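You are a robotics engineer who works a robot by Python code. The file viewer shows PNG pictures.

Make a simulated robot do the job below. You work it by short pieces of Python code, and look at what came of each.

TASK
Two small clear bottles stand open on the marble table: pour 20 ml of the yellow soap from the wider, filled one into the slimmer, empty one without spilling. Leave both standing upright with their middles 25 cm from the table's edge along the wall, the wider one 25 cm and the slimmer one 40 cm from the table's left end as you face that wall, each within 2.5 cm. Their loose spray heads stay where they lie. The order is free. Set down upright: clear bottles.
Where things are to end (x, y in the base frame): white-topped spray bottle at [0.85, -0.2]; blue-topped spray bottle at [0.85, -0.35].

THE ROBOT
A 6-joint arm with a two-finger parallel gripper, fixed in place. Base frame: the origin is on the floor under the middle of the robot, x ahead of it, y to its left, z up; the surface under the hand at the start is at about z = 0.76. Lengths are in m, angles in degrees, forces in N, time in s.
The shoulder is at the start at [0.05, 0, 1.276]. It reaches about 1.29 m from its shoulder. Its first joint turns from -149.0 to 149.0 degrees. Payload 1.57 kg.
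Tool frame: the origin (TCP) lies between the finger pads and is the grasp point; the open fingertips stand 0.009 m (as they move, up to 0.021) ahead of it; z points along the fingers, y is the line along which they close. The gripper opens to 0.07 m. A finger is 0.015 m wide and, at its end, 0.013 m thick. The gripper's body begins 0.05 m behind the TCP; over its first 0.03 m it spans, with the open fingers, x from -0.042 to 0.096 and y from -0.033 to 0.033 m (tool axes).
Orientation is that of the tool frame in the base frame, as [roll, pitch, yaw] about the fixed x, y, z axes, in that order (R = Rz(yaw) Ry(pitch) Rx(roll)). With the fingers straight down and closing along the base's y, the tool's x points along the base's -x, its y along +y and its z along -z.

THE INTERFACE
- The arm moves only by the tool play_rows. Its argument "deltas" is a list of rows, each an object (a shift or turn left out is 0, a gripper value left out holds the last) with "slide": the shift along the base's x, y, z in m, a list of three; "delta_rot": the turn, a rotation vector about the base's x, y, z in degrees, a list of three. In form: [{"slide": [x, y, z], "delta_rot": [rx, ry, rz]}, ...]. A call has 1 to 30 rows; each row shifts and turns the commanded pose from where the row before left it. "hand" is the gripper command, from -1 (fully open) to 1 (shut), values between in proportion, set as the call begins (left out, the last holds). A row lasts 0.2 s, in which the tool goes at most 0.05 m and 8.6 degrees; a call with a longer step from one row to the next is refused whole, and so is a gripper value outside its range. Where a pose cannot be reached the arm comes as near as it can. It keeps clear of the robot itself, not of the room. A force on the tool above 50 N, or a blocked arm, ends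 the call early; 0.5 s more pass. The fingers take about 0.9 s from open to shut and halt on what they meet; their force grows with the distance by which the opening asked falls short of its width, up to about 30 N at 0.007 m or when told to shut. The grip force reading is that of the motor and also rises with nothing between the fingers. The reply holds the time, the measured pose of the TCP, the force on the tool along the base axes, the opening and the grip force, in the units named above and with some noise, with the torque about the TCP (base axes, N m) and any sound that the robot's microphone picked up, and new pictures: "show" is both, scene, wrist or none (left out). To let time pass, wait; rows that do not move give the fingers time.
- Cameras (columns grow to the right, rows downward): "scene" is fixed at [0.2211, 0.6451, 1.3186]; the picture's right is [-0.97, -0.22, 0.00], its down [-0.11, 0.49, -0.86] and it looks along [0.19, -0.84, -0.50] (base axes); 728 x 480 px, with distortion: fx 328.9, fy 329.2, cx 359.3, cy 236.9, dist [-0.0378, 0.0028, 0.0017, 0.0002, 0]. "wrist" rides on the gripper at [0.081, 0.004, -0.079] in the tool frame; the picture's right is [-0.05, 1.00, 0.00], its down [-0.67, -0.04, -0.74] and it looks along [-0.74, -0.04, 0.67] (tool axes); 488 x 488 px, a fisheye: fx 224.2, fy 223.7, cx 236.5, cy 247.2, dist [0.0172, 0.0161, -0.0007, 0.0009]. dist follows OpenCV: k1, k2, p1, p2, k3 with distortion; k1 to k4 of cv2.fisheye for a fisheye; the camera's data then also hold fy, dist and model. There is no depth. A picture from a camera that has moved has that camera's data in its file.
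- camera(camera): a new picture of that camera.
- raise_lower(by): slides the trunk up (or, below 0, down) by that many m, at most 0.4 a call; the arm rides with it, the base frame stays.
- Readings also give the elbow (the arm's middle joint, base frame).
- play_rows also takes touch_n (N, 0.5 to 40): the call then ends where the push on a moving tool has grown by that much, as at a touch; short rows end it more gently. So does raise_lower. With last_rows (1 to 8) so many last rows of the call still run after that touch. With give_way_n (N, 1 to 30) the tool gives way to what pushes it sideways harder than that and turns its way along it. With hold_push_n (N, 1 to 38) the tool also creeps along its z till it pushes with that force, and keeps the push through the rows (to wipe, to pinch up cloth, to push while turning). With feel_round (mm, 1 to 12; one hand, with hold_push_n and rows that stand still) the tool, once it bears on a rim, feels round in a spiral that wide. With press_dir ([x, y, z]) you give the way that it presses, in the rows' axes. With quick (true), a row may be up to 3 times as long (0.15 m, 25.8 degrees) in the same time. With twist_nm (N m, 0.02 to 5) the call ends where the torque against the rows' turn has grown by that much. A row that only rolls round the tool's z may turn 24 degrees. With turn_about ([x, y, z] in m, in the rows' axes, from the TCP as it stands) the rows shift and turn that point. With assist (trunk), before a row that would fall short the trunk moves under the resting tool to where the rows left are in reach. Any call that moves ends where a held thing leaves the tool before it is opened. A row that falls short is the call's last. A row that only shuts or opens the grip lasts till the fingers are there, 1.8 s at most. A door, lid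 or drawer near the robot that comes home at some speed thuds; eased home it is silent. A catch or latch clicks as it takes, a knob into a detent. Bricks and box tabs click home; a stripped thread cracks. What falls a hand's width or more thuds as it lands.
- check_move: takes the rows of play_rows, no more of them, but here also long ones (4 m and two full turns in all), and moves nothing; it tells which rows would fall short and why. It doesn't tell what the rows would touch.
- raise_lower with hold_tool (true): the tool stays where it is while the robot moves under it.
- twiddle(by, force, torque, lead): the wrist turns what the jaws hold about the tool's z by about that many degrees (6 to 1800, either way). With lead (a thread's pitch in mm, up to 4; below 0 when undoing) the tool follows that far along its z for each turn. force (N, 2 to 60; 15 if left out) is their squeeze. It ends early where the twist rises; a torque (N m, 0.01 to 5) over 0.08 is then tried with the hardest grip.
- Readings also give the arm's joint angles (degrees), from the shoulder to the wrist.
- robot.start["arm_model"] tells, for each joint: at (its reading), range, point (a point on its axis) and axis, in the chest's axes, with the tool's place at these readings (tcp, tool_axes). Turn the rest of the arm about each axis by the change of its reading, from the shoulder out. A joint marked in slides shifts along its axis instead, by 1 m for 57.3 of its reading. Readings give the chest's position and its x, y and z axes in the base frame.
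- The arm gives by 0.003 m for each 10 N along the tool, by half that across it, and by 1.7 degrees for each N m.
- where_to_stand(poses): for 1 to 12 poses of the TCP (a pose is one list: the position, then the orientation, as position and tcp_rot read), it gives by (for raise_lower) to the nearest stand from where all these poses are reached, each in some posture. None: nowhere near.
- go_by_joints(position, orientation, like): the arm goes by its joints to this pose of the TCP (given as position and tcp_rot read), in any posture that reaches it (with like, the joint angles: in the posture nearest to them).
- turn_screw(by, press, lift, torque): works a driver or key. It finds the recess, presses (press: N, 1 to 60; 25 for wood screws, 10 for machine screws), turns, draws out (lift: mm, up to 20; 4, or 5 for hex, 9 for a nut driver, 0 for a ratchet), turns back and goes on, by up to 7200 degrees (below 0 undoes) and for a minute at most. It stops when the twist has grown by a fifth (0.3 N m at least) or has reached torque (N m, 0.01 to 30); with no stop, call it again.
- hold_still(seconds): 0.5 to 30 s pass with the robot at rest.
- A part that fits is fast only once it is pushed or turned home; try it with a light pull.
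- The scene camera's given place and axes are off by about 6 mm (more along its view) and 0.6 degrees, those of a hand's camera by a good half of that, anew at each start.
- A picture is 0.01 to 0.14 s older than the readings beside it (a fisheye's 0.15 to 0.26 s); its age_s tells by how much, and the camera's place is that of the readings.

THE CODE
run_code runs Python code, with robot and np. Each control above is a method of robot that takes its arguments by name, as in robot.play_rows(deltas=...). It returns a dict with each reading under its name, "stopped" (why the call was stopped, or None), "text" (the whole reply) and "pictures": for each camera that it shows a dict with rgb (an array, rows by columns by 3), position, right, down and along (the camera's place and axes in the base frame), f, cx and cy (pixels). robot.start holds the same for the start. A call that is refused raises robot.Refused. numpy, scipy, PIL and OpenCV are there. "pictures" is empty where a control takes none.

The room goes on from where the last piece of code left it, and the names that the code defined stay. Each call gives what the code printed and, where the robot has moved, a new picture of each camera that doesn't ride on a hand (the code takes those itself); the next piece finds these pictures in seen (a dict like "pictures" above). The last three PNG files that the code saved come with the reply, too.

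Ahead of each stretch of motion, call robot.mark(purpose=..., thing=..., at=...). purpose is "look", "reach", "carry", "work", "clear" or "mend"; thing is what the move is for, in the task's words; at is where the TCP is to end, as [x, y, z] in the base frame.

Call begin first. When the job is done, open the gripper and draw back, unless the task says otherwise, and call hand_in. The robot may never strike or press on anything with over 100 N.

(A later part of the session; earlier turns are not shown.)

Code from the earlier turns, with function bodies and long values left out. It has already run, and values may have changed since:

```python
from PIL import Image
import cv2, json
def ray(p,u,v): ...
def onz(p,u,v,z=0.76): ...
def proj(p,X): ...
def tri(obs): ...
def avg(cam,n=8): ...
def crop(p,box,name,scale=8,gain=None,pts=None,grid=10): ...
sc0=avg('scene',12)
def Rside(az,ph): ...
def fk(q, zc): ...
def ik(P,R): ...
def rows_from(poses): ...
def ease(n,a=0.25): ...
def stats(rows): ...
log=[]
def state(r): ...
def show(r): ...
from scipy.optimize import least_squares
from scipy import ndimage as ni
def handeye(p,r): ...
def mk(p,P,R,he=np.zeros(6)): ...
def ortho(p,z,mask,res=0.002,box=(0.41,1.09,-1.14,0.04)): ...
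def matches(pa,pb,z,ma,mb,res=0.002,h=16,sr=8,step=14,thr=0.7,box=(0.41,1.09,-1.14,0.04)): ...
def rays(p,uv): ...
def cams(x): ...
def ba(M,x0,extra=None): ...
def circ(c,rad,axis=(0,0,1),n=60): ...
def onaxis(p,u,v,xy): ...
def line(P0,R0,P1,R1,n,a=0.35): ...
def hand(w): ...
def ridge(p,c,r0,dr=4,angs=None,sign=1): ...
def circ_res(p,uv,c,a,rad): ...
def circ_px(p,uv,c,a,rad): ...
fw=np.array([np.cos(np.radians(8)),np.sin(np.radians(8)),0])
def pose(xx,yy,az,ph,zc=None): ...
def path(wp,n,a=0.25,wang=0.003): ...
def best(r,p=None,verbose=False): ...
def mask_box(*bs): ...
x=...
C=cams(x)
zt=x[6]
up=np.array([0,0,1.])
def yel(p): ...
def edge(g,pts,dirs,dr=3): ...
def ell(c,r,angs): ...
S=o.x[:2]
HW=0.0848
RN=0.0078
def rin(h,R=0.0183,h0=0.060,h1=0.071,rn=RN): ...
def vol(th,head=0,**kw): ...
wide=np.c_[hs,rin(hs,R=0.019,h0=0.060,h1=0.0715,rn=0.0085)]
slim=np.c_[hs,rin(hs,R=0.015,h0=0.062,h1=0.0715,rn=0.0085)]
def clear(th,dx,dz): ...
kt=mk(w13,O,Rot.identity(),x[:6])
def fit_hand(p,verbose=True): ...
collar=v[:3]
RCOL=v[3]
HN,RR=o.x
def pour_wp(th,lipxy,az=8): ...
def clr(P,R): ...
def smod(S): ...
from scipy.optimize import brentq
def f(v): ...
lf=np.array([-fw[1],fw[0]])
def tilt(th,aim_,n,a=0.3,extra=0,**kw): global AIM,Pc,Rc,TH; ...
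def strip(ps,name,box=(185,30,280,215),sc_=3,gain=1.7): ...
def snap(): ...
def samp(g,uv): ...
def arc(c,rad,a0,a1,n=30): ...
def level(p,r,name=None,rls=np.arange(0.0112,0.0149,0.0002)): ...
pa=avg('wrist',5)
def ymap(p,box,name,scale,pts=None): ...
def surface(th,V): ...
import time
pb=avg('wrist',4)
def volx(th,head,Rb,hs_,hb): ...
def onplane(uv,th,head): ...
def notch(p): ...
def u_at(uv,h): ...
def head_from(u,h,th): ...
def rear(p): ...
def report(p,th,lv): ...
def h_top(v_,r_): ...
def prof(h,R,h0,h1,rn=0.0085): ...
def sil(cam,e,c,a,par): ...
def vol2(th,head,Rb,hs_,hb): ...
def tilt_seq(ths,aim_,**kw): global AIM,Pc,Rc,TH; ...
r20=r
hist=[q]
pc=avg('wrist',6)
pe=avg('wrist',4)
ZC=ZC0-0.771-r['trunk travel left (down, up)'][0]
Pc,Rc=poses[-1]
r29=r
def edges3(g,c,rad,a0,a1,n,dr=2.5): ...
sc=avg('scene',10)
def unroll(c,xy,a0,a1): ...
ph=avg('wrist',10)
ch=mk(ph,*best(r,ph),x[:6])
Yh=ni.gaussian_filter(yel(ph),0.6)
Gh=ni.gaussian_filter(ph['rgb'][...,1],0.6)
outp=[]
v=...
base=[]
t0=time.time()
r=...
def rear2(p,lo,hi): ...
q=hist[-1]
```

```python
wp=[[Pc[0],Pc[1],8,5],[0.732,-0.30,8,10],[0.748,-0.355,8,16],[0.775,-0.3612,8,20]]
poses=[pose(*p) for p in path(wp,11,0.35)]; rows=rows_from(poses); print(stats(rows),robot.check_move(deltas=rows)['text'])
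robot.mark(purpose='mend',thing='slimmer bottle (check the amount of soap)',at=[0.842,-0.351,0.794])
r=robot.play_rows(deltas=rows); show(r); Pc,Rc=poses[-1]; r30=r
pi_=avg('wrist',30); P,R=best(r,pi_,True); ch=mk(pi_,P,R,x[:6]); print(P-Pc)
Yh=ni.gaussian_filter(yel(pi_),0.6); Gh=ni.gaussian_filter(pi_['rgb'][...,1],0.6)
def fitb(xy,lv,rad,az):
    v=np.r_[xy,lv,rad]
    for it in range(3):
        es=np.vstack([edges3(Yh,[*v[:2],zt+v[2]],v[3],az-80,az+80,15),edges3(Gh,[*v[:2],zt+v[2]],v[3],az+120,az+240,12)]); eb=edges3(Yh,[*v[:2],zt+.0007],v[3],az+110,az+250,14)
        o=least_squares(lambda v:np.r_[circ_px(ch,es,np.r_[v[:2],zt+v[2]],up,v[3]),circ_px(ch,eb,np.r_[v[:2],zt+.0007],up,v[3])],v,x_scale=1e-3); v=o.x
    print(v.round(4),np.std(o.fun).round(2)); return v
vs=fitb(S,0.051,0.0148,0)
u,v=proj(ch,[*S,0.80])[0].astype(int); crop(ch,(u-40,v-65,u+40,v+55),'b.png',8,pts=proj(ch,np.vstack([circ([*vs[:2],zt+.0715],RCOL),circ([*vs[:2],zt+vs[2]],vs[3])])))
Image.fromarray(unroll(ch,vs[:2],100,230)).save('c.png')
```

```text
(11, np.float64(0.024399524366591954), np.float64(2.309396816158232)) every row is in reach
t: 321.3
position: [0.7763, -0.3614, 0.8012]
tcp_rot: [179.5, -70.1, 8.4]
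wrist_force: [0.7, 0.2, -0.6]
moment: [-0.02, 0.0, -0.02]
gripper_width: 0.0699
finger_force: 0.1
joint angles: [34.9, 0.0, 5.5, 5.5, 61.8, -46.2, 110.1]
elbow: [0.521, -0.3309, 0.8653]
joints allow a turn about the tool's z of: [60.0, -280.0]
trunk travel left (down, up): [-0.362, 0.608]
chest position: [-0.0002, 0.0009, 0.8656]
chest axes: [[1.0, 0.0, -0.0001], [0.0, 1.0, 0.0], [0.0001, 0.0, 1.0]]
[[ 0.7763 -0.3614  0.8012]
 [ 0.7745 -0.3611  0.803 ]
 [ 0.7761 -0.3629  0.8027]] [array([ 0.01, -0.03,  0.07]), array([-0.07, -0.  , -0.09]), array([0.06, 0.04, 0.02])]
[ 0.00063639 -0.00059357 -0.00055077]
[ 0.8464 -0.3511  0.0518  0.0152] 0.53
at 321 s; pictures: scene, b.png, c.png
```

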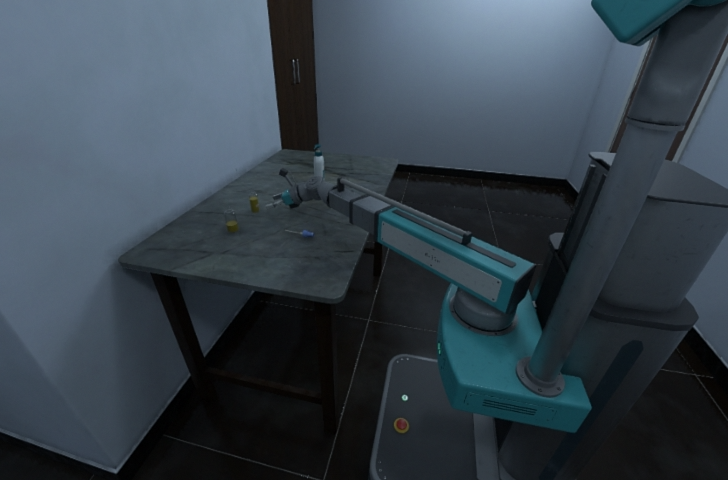

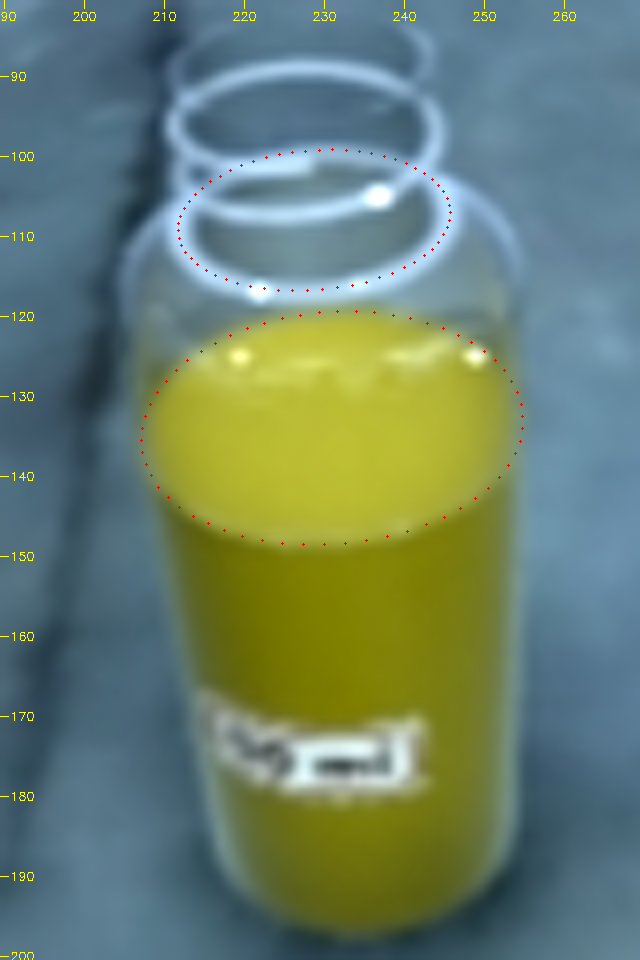

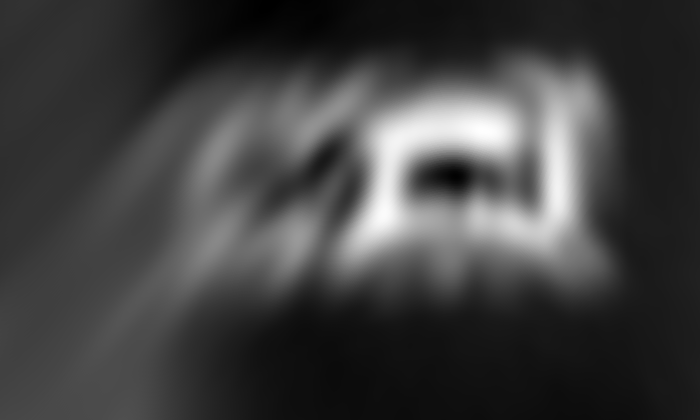

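```python
Ss=np.array([0.8458,-0.3508])
g=Ss-0.003*fw[:2]-[0.0008,0]
pp=path([[Pc[0],Pc[1],8,20],[*(0.3*Pc[:2]+0.7*g),8,22.3],[*g,8,23]],7,0.35); poses=[pose(*p) for p in pp]
r=robot.play_rows(deltas=rows_from(poses)); log.append(r); Pc,Rc=poses[-1]; r31=r
pj=avg('wrist',6); v0=fit_hand(pj); P31,R31=best(r,pj,True)
crop(pj,(130,130,350,340),'a.png',4,gain=1.7,grid=20)
assert np.linalg.norm(v0[:3]-collar)<0.002
r=robot.play_rows(deltas=[{}],hand=hand(0.0245)); show(r)
assert 0.027<r['gripper_width']<0.031
robot.mark(purpose='mend',thing='slimmer bottle (weigh the soap)',at=[float(Pc[0]),float(Pc[1]),float(Pc[2]+0.17)])
r=robot.raise_lower(by=0.17); show(r); r32=r; ZC+=0.17; Pc=Pc+[0,0,0.17]
pk=avg('wrist',10); v1=fit_hand(pk); crop(pk,(130,130,350,340),'b.png',4,gain=1.7,grid=20)
```

```text
collar in hand [ 0.036  -0.0004 -0.0105  0.0097] shift mm [ 0.63 -0.92  1.49] 0.0 2
[[ 0.843  -0.3521  0.7935]
 [ 0.8437 -0.3513  0.7941]
 [ 0.8439 -0.3532  0.7942]] [array([-0.  ,  0.  ,  0.03]), array([-0.07, -0.02, -0.02]), array([ 0.07,  0.02, -0.02])]
Traceback (most recent call last):
  File "code57", line 8, in <module>
    assert np.linalg.norm(v0[:3]-collar)<0.002
           ^^^^^^^^^^^^^^^^^^^^^^^^^^^^^^^^^^^
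AssertionError
at 323 s; pictures: scene, a.png
```

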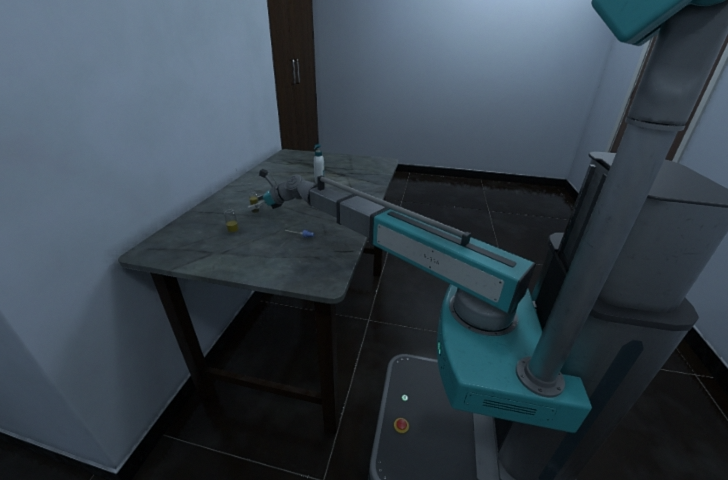

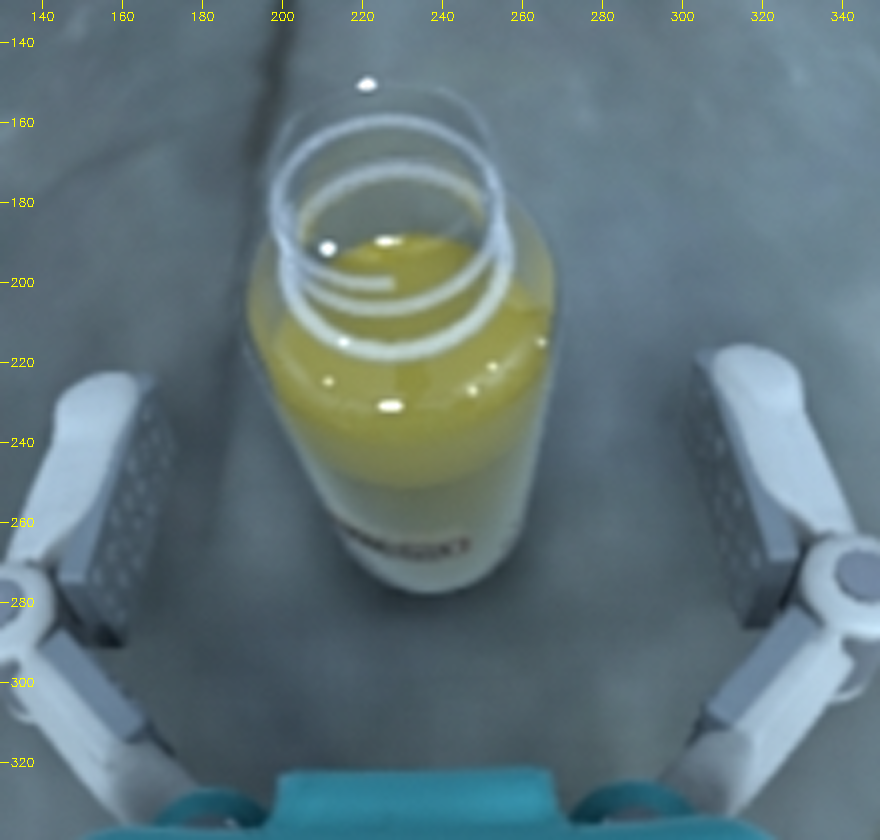

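```python
bax=R31.inv().apply(up); bn=np.cross(bax,[0,1,0]); bn/=np.linalg.norm(bn); print(bax)
hcol=zt+0.0715-P31[2]
def fit_hand(p,verbose=True):
    B=ni.gaussian_filter(np.array(p['rgb'],float)[...,2],0.9); B=B-ni.gaussian_filter(B,3); ey=np.cross(bn,bax)
    t=np.radians(np.r_[np.linspace(-45,45,12),np.linspace(105,255,24)]); A=RCOL*(np.outer(np.cos(t),bn)+np.outer(np.sin(t),ey))
    D=np.array([hcol*bax+a*bn+b*ey for a in np.arange(-0.003,0.008,0.0001) for b in np.arange(-0.002,0.002,0.0001)])
    sc_=np.clip(samp(B,proj(kt,(D[:,None]+A).reshape(-1,3))),-30,30).reshape(len(D),-1).mean(1); c=D[sc_.argmax()]
    if verbose: print('collar in hand',c.round(4),'ahead mm',round(c@bn*1e3,1),'score',sc_.max().round(1))
    return c
v0=fit_hand(pj)
r=robot.play_rows(deltas=[{}],hand=hand(0.0245)); show(r)
assert 0.027<r['gripper_width']<0.031
robot.mark(purpose='mend',thing='slimmer bottle (weigh the soap)',at=[float(Pc[0]),float(Pc[1]),float(Pc[2]+0.17)])
r=robot.raise_lower(by=0.17); show(r); r32=r; ZC+=0.17; Pc=Pc+[0,0,0.17]
pk=avg('wrist',10); v1=fit_hand(pk); crop(pk,(130,130,350,340),'b.png',4,gain=1.7,grid=20,pts=proj(kt,circ(v1,RCOL,bax,30)))
```

```text
[ 9.21218734e-01  6.58228514e-04 -3.89044485e-01]
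collar in hand [ 0.0358 -0.0003 -0.0106] ahead mm 4.2 score 22.5
t: 324.6
position: [0.8433, -0.3526, 0.7929]
tcp_rot: [179.5, -66.7, 8.3]
wrist_force: [0.0, 0.6, 1.3]
mean force: [0.11, -0.05, -0.06]
moment: [-0.05, -0.03, -0.01]
gripper_width: 0.0297
finger_force: 17.7
joint angles: [31.0, 0.0, 7.1, 7.1, 55.5, -44.3, 116.0]
elbow: [0.5883, -0.3272, 0.8653]
joints allow a turn about the tool's z of: [50.0, -280.0]
trunk travel left (down, up): [-0.362, 0.608]
chest position: [-0.0002, -0.0006, 0.8657]
chest axes: [[1.0, 0.0, 0.0], [0.0, 1.0, 0.0], [0.0, 0.0, 1.0]]
t: 327.0
position: [0.8439, -0.3517, 0.9632]
tcp_rot: [179.5, -66.9, 8.2]
wrist_force: [0.9, 0.0, 0.0]
moment: [0.03, 0.01, 0.01]
gripper_width: 0.0297
finger_force: 18.4
joint angles: [31.0, 0.0, 7.1, 7.1, 55.8, -44.2, 115.8]
elbow: [0.5881, -0.3236, 1.038]
trunk travel left (down, up): [-0.532, 0.438]
chest position: [0.0004, -0.0007, 1.0362]
chest axes: [[1.0, 0.0, -0.0002], [0.0, 1.0, 0.0], [0.0002, 0.0, 1.0]]
collar in hand [ 0.0351  0.0004 -0.0124] ahead mm 2.2 score 22.9
at 327 s; pictures: scene, b.png
```

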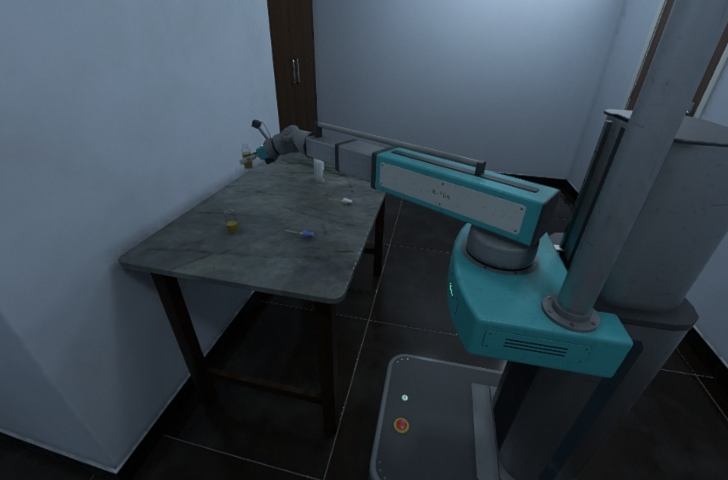

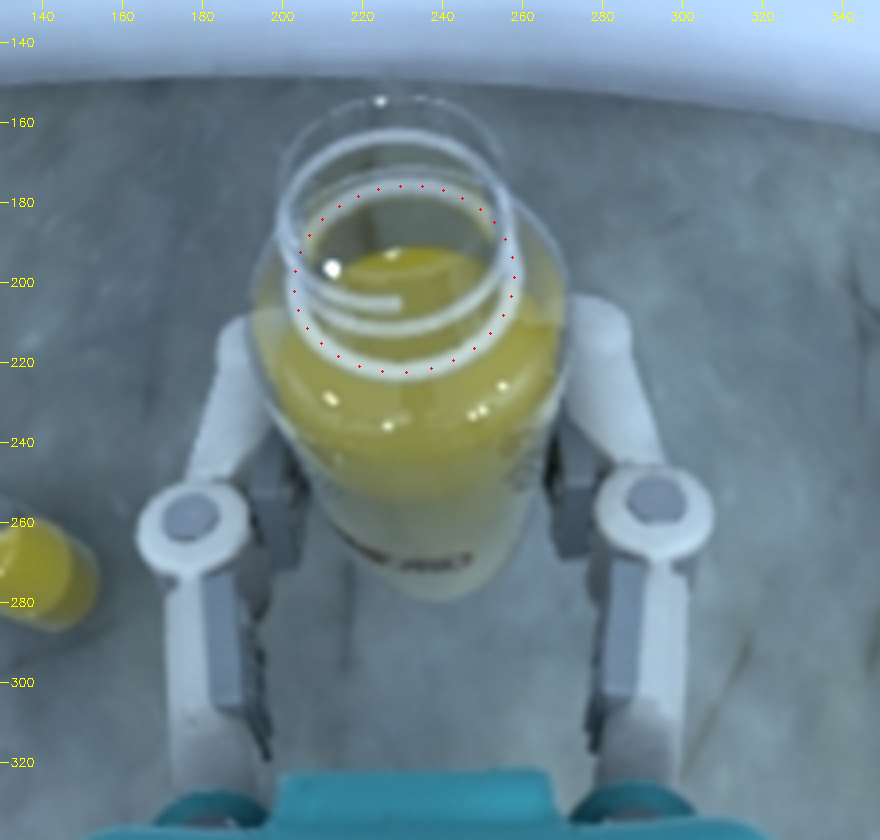

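```python
W1=[]
for k in range(6):
    r=robot.hold_still(seconds=30); W1.append(r['mean force']); print(r['t'],r['mean force'],r['gripper_width'],r['stopped'])
    if r['stopped']: break
    if k in(0,2):
        if np.linalg.norm(fit_hand(snap())-v1)>0.001: break
print(np.mean(W1,0),np.std(W1,0,ddof=1)); fit_hand(snap())
```

```text
357.0 [-0.03, 0.02, -0.43] 0.0297 None
collar in hand [ 0.0351  0.0003 -0.0124] ahead mm 2.2 score 22.1
387.0 [-0.02, -0.04, -0.4] 0.0297 None
417.0 [0.0, 0.05, -0.38] 0.0297 None
collar in hand [ 0.0351  0.0003 -0.0124] ahead mm 2.2 score 24.2
447.0 [-0.02, -0.02, -0.38] 0.0297 None
477.0 [0.03, -0.02, -0.39] 0.0297 None
507.0 [-0.03, -0.01, -0.43] 0.0297 None
[-0.01166667 -0.00333333 -0.40166667] [0.02316607 0.03265986 0.02316607]
collar in hand [ 0.0351  0.0002 -0.0124] ahead mm 2.2 score 23.7
at 507 s; pictures: scene
```

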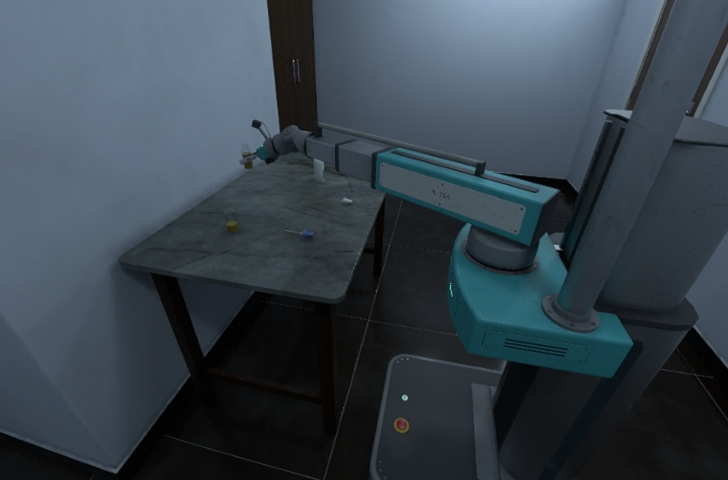

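```python
for k in range(6):
    r=robot.hold_still(seconds=30); W1.append(r['mean force'])
print([w_[2] for w_ in W1],np.mean(W1,0),np.std(W1,0,ddof=1))
pk=avg('wrist',10); collar=fit_hand(pk)
# axis from the base outline
e=edge(ni.gaussian_filter(yel(pk),0.8),[(u_,280) for u_ in(234,236,238,240,242)],np.array([[0,1.]]*5),3); e0=edge(ni.gaussian_filter(pj['rgb'].mean(2),0.8),[(u_,277.5) for u_ in(233,235,237,239,241)],np.array([[0,1.]]*5),3)
ub=u_at(e.mean(0),0.0007); _c=collar; collar=v0; ub0=u_at(e0.mean(0),0.0007); collar=_c; print(e.mean(0),e0.mean(0),ub,ub0,'lean deg',np.degrees((ub-ub0)/0.071))
mouth=collar+HN*bax; lip=mouth+RR*bn; PH0=np.degrees(np.arctan2(-bax[2],bax[0])); print(lip,PH0)
S_slim=Ss.copy(); S=np.array([0.8505,-0.2013])
bpts=np.vstack([circ(collar+(h-0.0715)*bax,rr+0.0005,bax,24) for h,rr in slim[::4]])
def clr(P,R):
    X=P+R.apply(bpts); rad=np.linalg.norm(X[:,:2]-S,axis=1); B=np.vstack([wide[:,::-1],np.c_[np.linspace(0,.0085,9),np.full(9,HW)]])
    return np.linalg.norm(np.c_[rad,X[:,2]-zt][:,None]-B,axis=2).min()
def vols(th,head,Rb,hb):
    h=np.linspace(hb,HW,1600); r_=np.where(h<0.063,Rb,prof(h,0.0148,0.063,0.0715,RN)); t=np.radians(th)
    u=RN+((h-HW)*np.cos(t)-head)/np.sin(t); c=np.clip(u/r_,-1,1)
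    return np.trapezoid(r_**2*(np.arccos(c)-c*np.sqrt(1-c*c)),h)*1e6
for Rb,hb in((.0118,.0033),(.0148,.0007)):
    for lv in(0.0518,0.030):
        V=np.pi*Rb**2*(lv-hb)*1e6; print(Rb,round(V,1),[(t_,round(1e3*brentq(lambda q:vols(t_,q,Rb,hb)-V,-.05,.02),1)) for t_ in(58,66,70,74,78,82,86,89)])
aim=S-0.003*fw[:2]
wp=[[Pc[0],Pc[1],8,23],[0.825,-0.275,8,36],pour_wp(38,aim-0.012*fw[:2]-[0,0.008]),pour_wp(58,aim)]
poses=[pose(*p) for p in path(wp,18,0.4)]; rows=rows_from(poses); print(stats(rows),robot.check_move(deltas=rows)['text'],np.round([clr(*p) for p in poses],3))
for th in(58,66,74,82,88): P,R=pose(*pour_wp(th,aim)); print(th,round((P+R.apply(lip))[2]-zt-HW,4),clr(P,R).round(4))
```

```text
[-0.43, -0.4, -0.38, -0.38, -0.39, -0.43, -0.4, -0.38, -0.39, -0.4, -0.44, -0.36] [-0.0025     -0.0075     -0.39833333] [0.02800162 0.03744693 0.02405801]
collar in hand [ 0.0351  0.0002 -0.0124] ahead mm 2.2 score 23.2
[238.   278.76] [237.  277.5] -0.014958345206291255 -0.016126732987467397 lean deg 0.942868854873912
[ 0.0506289   0.00023319 -0.00972825] 22.895062745143473
0.0118 21.2 [(58, -11.2), (66, -6.6), (70, -4.0), (74, -1.4), (78, 1.4), (82, 4.3), (86, 7.3), (89, 9.5)]
0.0118 11.7 [(58, -22.4), (66, -15.2), (70, -11.5), (74, -8.0), (78, -4.6), (82, -1.2), (86, 2.0), (89, 4.3)]
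0.0148 35.2 [(58, -10.7), (66, -5.7), (70, -2.9), (74, -0.1), (78, 2.9), (82, 6.0), (86, 9.1), (89, 11.5)]
0.0148 20.2 [(58, -22.4), (66, -15.2), (70, -11.5), (74, -8.0), (78, -4.4), (82, -0.9), (86, 2.4), (89, 4.8)]
(18, np.float64(0.019046488549238835), np.float64(5.418490596868513)) every row is in reach [0.152 0.15  0.144 0.134 0.121 0.106 0.091 0.076 0.062 0.052 0.047 0.044
 0.04  0.033 0.026 0.02  0.016 0.013 0.013]
58 0.026 0.0125
66 0.0167 0.009
74 0.0109 0.0075
82 0.0086 0.0063
88 0.0093 0.0076
at 687 s; pictures: scene
```

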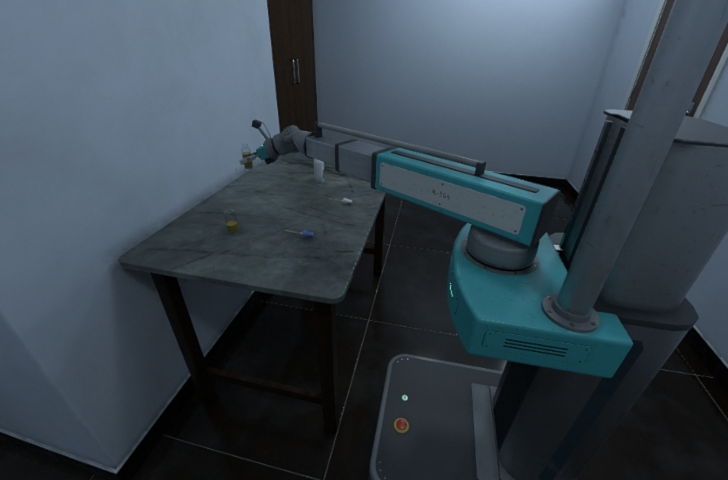

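```python
bax=bax-0.0165*bn; bax/=np.linalg.norm(bax); bn=np.cross(bax,[0,1,0]); bn/=np.linalg.norm(bn); hcol=collar@bax
mouth=collar+HN*bax; lip=mouth+RR*bn; PH0=np.degrees(np.arctan2(-bax[2],bax[0])); print(lip,PH0)
wp=[[Pc[0],Pc[1],8,23],[0.825,-0.275,8,36],pour_wp(38,aim-0.012*fw[:2]-[0,0.008]),pour_wp(63,aim)]
poses=[pose(*p) for p in path(wp,20,0.4)]; rows=rows_from(poses); print(stats(rows),robot.check_move(deltas=rows)['text'],min(clr(*p) for p in poses))
robot.mark(purpose='mend',thing='pour excess soap from the slimmer bottle back into the wider one',at=[float(v) for v in pose(*pour_wp(86,aim))[0]])
r=robot.play_rows(deltas=rows); show(r); Pc,Rc=poses[-1]; r33=r; TH=63; AIM=aim.copy()
pl=avg('wrist',5); fit_hand(pl); level(pl,r,'b.png',rls=np.arange(0.0148,0.0192,0.0002))
```

```text
[ 0.05067123  0.00023319 -0.00998531] 23.840357532597423
(20, np.float64(0.018292550836004177), np.float64(5.342923094096838)) every row is in reach 0.009729129252611213
t: 691.4
position: [0.7997, -0.2082, 0.8503]
tcp_rot: [179.9, -2.9, 8.0]
wrist_force: [-0.8, -0.3, -0.3]
moment: [0.01, 0.01, 0.01]
gripper_width: 0.0297
finger_force: 17.2
joint angles: [15.8, 0.0, 8.3, 8.3, 1.1, -87.3, 156.1]
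elbow: [0.6931, -0.1843, 1.0374]
joints allow a turn about the tool's z of: [10.0, -320.0]
trunk travel left (down, up): [-0.532, 0.438]
chest position: [0.0004, -0.0007, 1.0362]
chest axes: [[1.0, 0.0, -0.0002], [0.0, 1.0, -0.0001], [0.0002, 0.0001, 1.0]]
collar in hand [ 0.0351  0.0002 -0.0124] ahead mm 2.8 score 15.2
tilt 63.3 level 25.5 mm r 17.6 vol 22.9 lip rel [ 1.  -1.1 19. ] dS [-1.4  0.4]
at 691 s; pictures: scene, b.png
```

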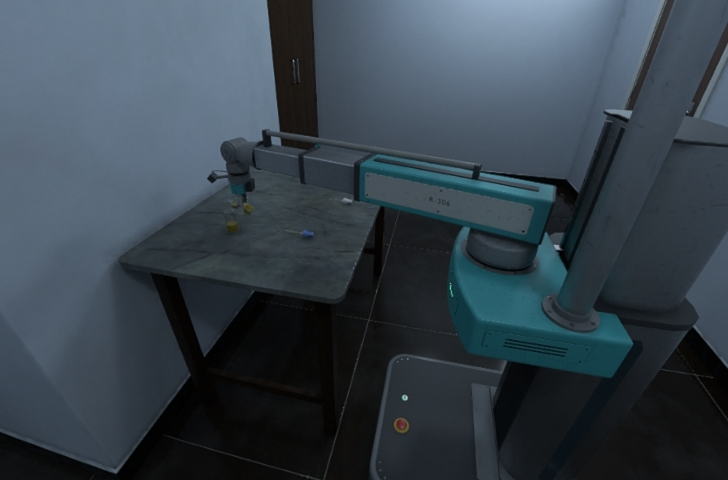

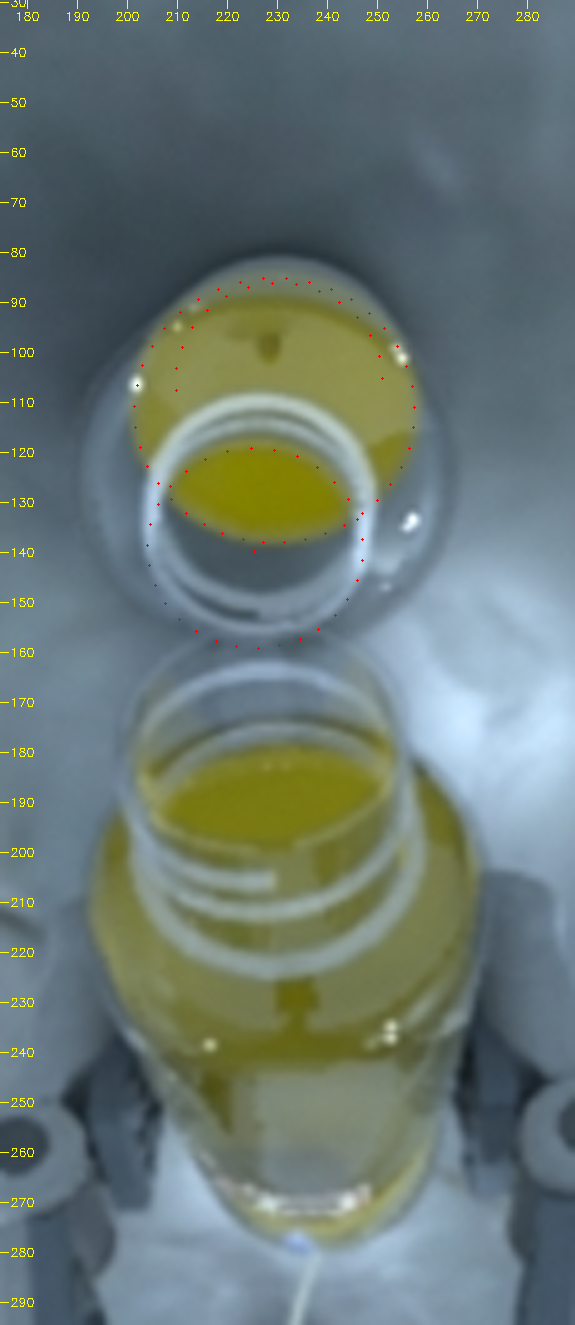

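```python
RW=np.arange(0.0144,0.0192,0.0002)
B1=S-0.0025*fw[:2]+0.001*lf
ths=np.interp(np.arange(1,21),[0,1,7,12,20],[63,63.8,74.5,78.5,80.5])
r=tilt_seq(ths,B1,show='wrist'); r34=r
ps=[r['pictures']['wrist']]+[snap() for _ in range(2)]
strip(ps,'a.png',box=(175,20,290,215),sc_=4); lv=level(ps[-1],r,'b.png',rls=RW); keep=[(ps[-1],r)]
```

```text
t 695.5 [0.7985, -0.2064, 0.8551] [179.9, 14.3, 8.0] [0.2, 0.1, -0.1] 0.0297 None
tilt 80.4 level 25.0 mm r 18.2 vol 23.9 lip rel [2.  1.1 8.8] dS [-2.8  0.2]
at 696 s; pictures: scene, a.png, b.png
```

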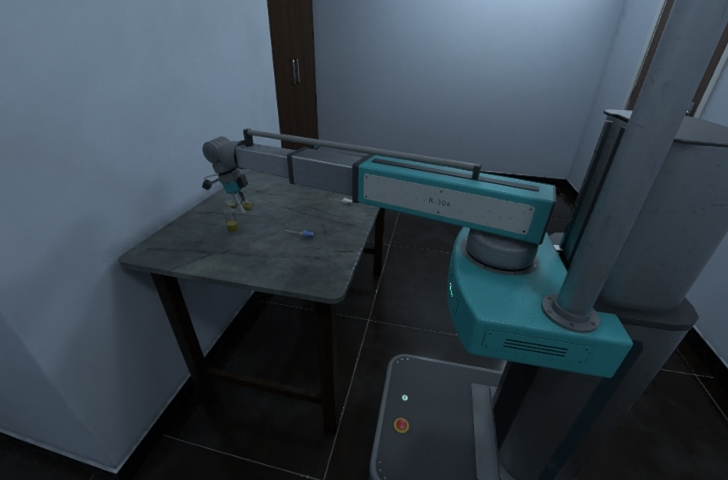

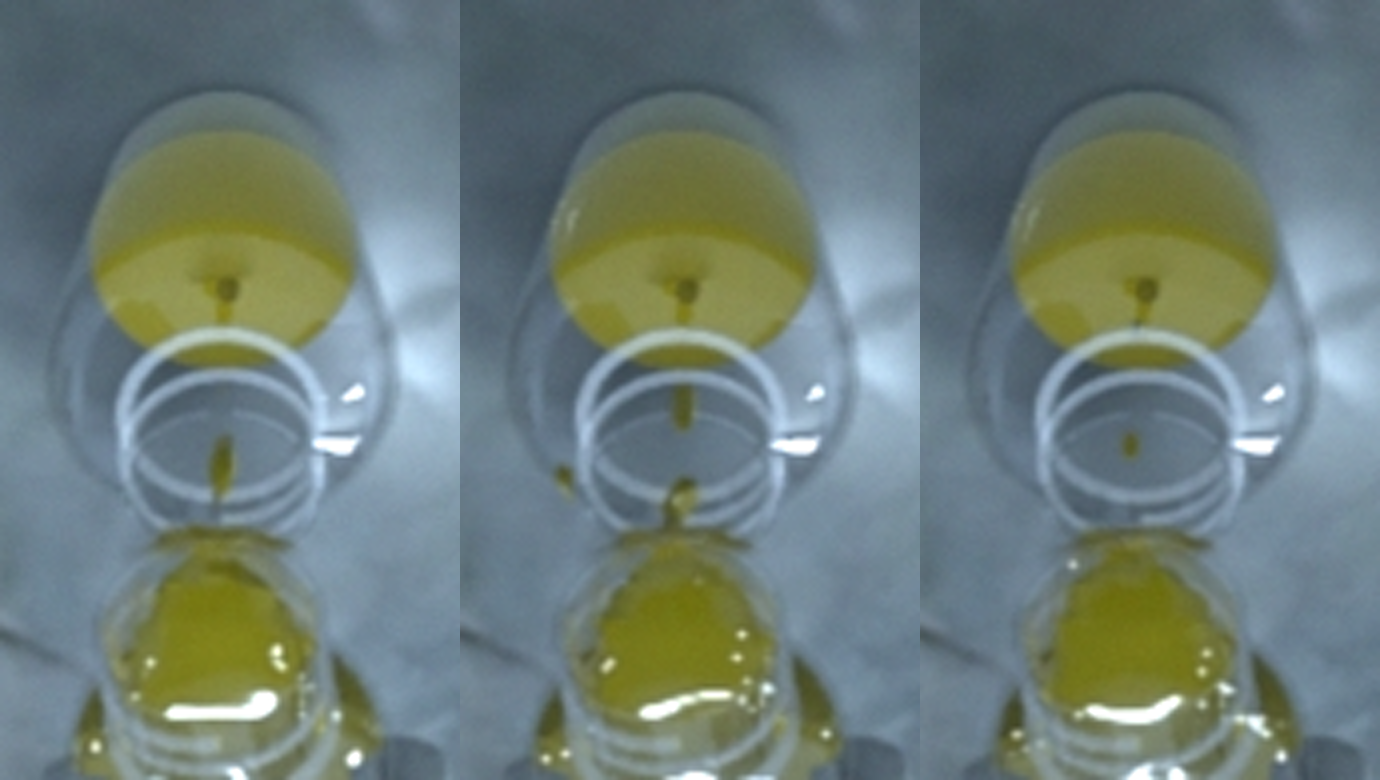

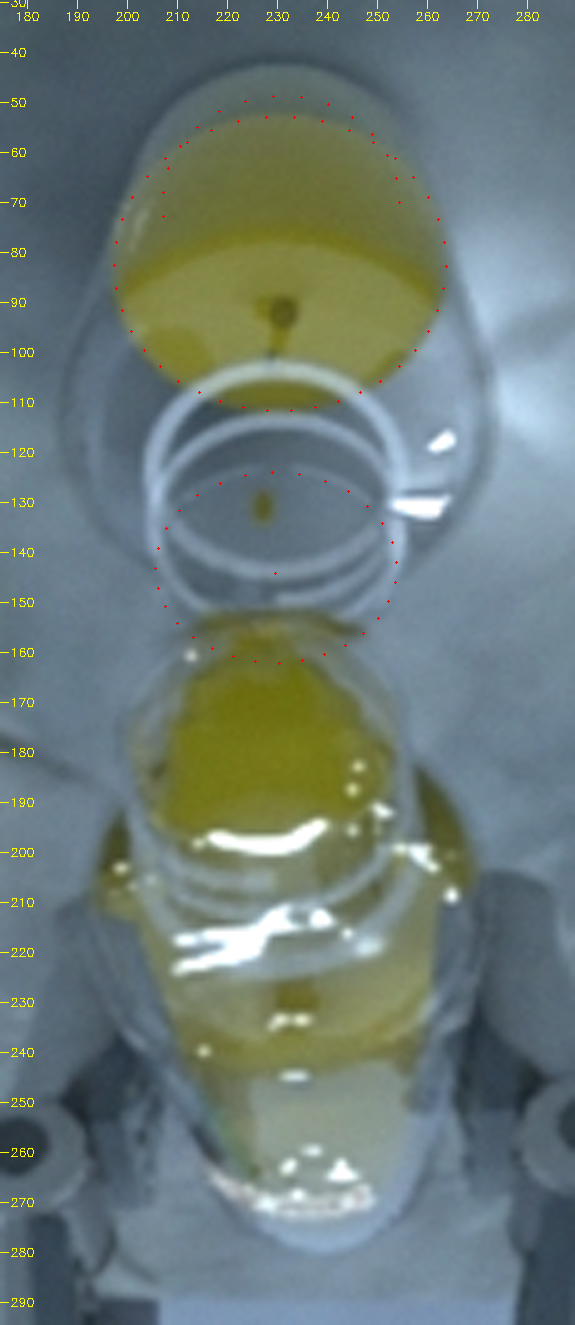

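```python
B2=S-0.0022*fw[:2]+0.0003*lf
r=tilt_seq(np.linspace(80.5,83.5,31)[1:],B2,show='wrist'); r35=r
ps=[r['pictures']['wrist']]+[snap() for _ in range(2)]
strip(ps,'a.png',box=(175,20,290,215),sc_=4); lv=level(ps[-1],r,'b.png',rls=RW); keep.append((ps[-1],r))
```

```text
t 704.6 [0.7989, -0.2085, 0.8587] [179.8, 17.5, 8.0] [0.8, -0.1, -0.4] 0.0297 None
tilt 83.7 level 30.8 mm r 18.2 vol 29.9 lip rel [ 2.3 -0.   8.9] dS [-2.2 -0.6]
at 705 s; pictures: scene, a.png, b.png
```

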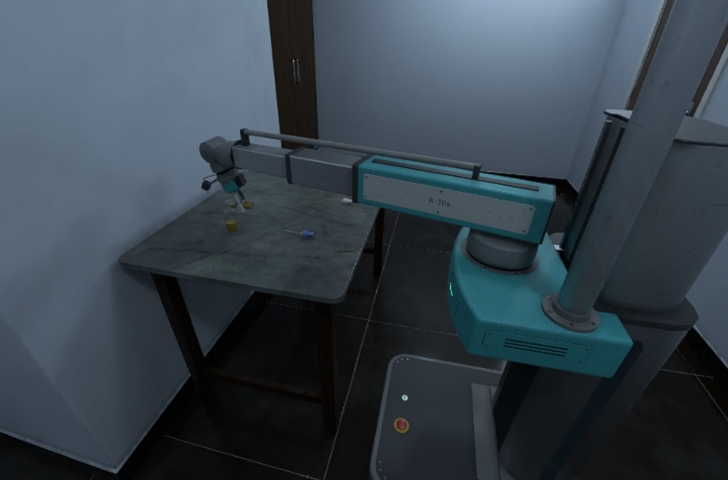

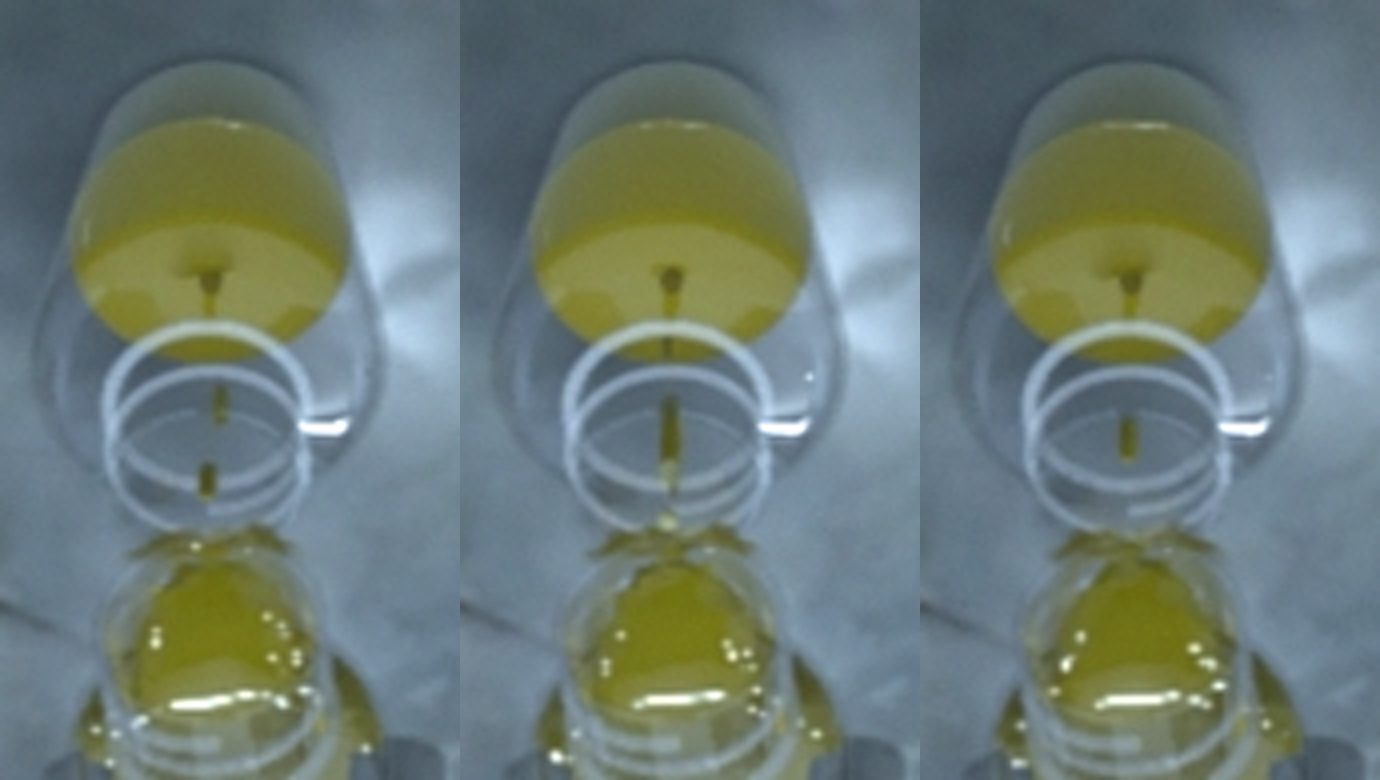

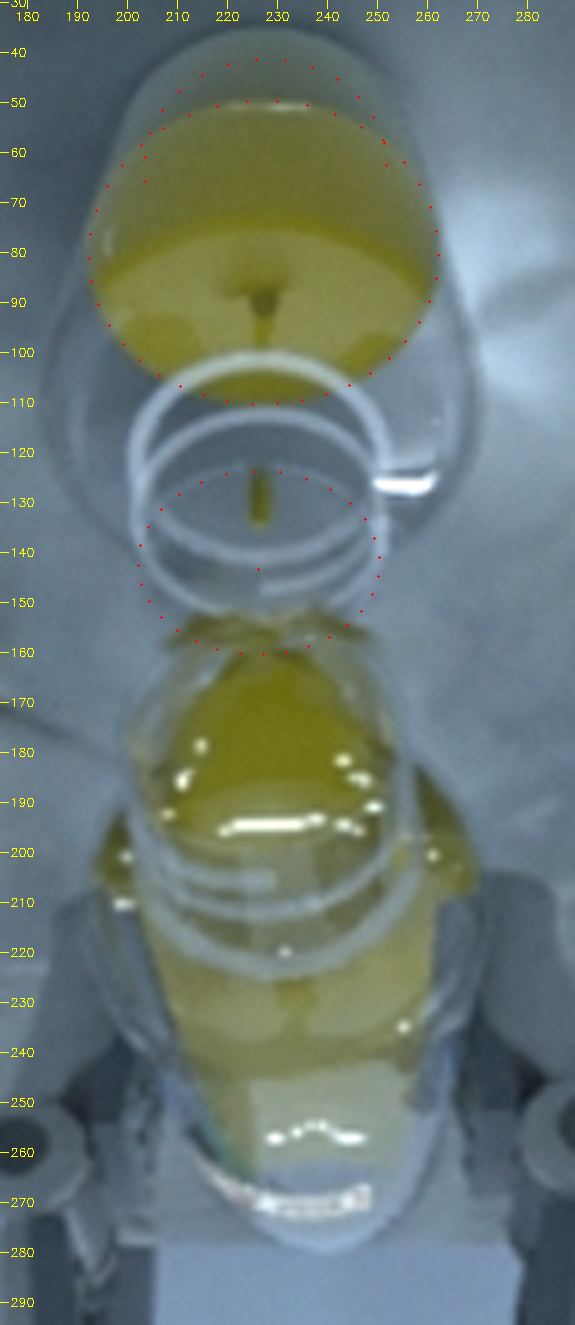

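```python
r=tilt_seq(np.linspace(83.5,86.3,26)[1:],B2,show='wrist'); q=r['pictures']['wrist']; lv=level(q,r,rls=[0.0182]); keep.append((q,r))
for k in range(5):
    if lv>=0.0373: break
    n=int(np.clip((0.0377-lv)/0.00055/0.2,4,20))
    r=tilt_seq(np.linspace(TH,min(TH+0.075*n,89.5),n+1)[1:],B2,show='wrist'); q=r['pictures']['wrist']; lv=level(q,r,rls=[0.0182]); keep.append((q,r))
r=tilt(73,S-0.0025*fw[:2]+0.0003*lf,8,0.35,extra=5,show='wrist'); r36=r
ps=[r['pictures']['wrist']]+[snap() for _ in range(2)]
strip(ps,'a.png',box=(175,20,290,215),sc_=4); level(ps[-1],r,'b.png',rls=RW); level(*keep[-1],'c.png',rls=RW)
```

```text
t 713.0 [0.7989, -0.2081, 0.862] [-179.9, 20.4, 8.1] [-0.3, 0.3, 0.0] 0.0297 None
tilt 86.6 level 35.2 mm r 18.2 vol 34.6 lip rel [ 1.6 -0.1  9.5] dS [-2.4  0. ]
t 717.8 [0.7986, -0.2088, 0.8632] [179.9, 22.0, 7.9] [-0.6, 0.0, -0.1] 0.0297 None
tilt 88.1 level 37.5 mm r 18.2 vol 36.9 lip rel [1.9 0.4 9.4] dS [-1.8 -0.8]
t 720.6 [0.7989, -0.2083, 0.8519] [180.0, 6.9, 7.9] [0.7, 0.4, 0.2] 0.0297 None
tilt 72.9 level 37.5 mm r 18.0 vol 36.1 lip rel [ 0.8 -0.2 11.6] dS [-1.2 -0.8]
tilt 88.1 level 37.5 mm r 18.2 vol 36.9 lip rel [1.9 0.4 9.4] dS [-1.8 -0.8]
at 721 s; pictures: scene, a.png, b.png, c.png
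```

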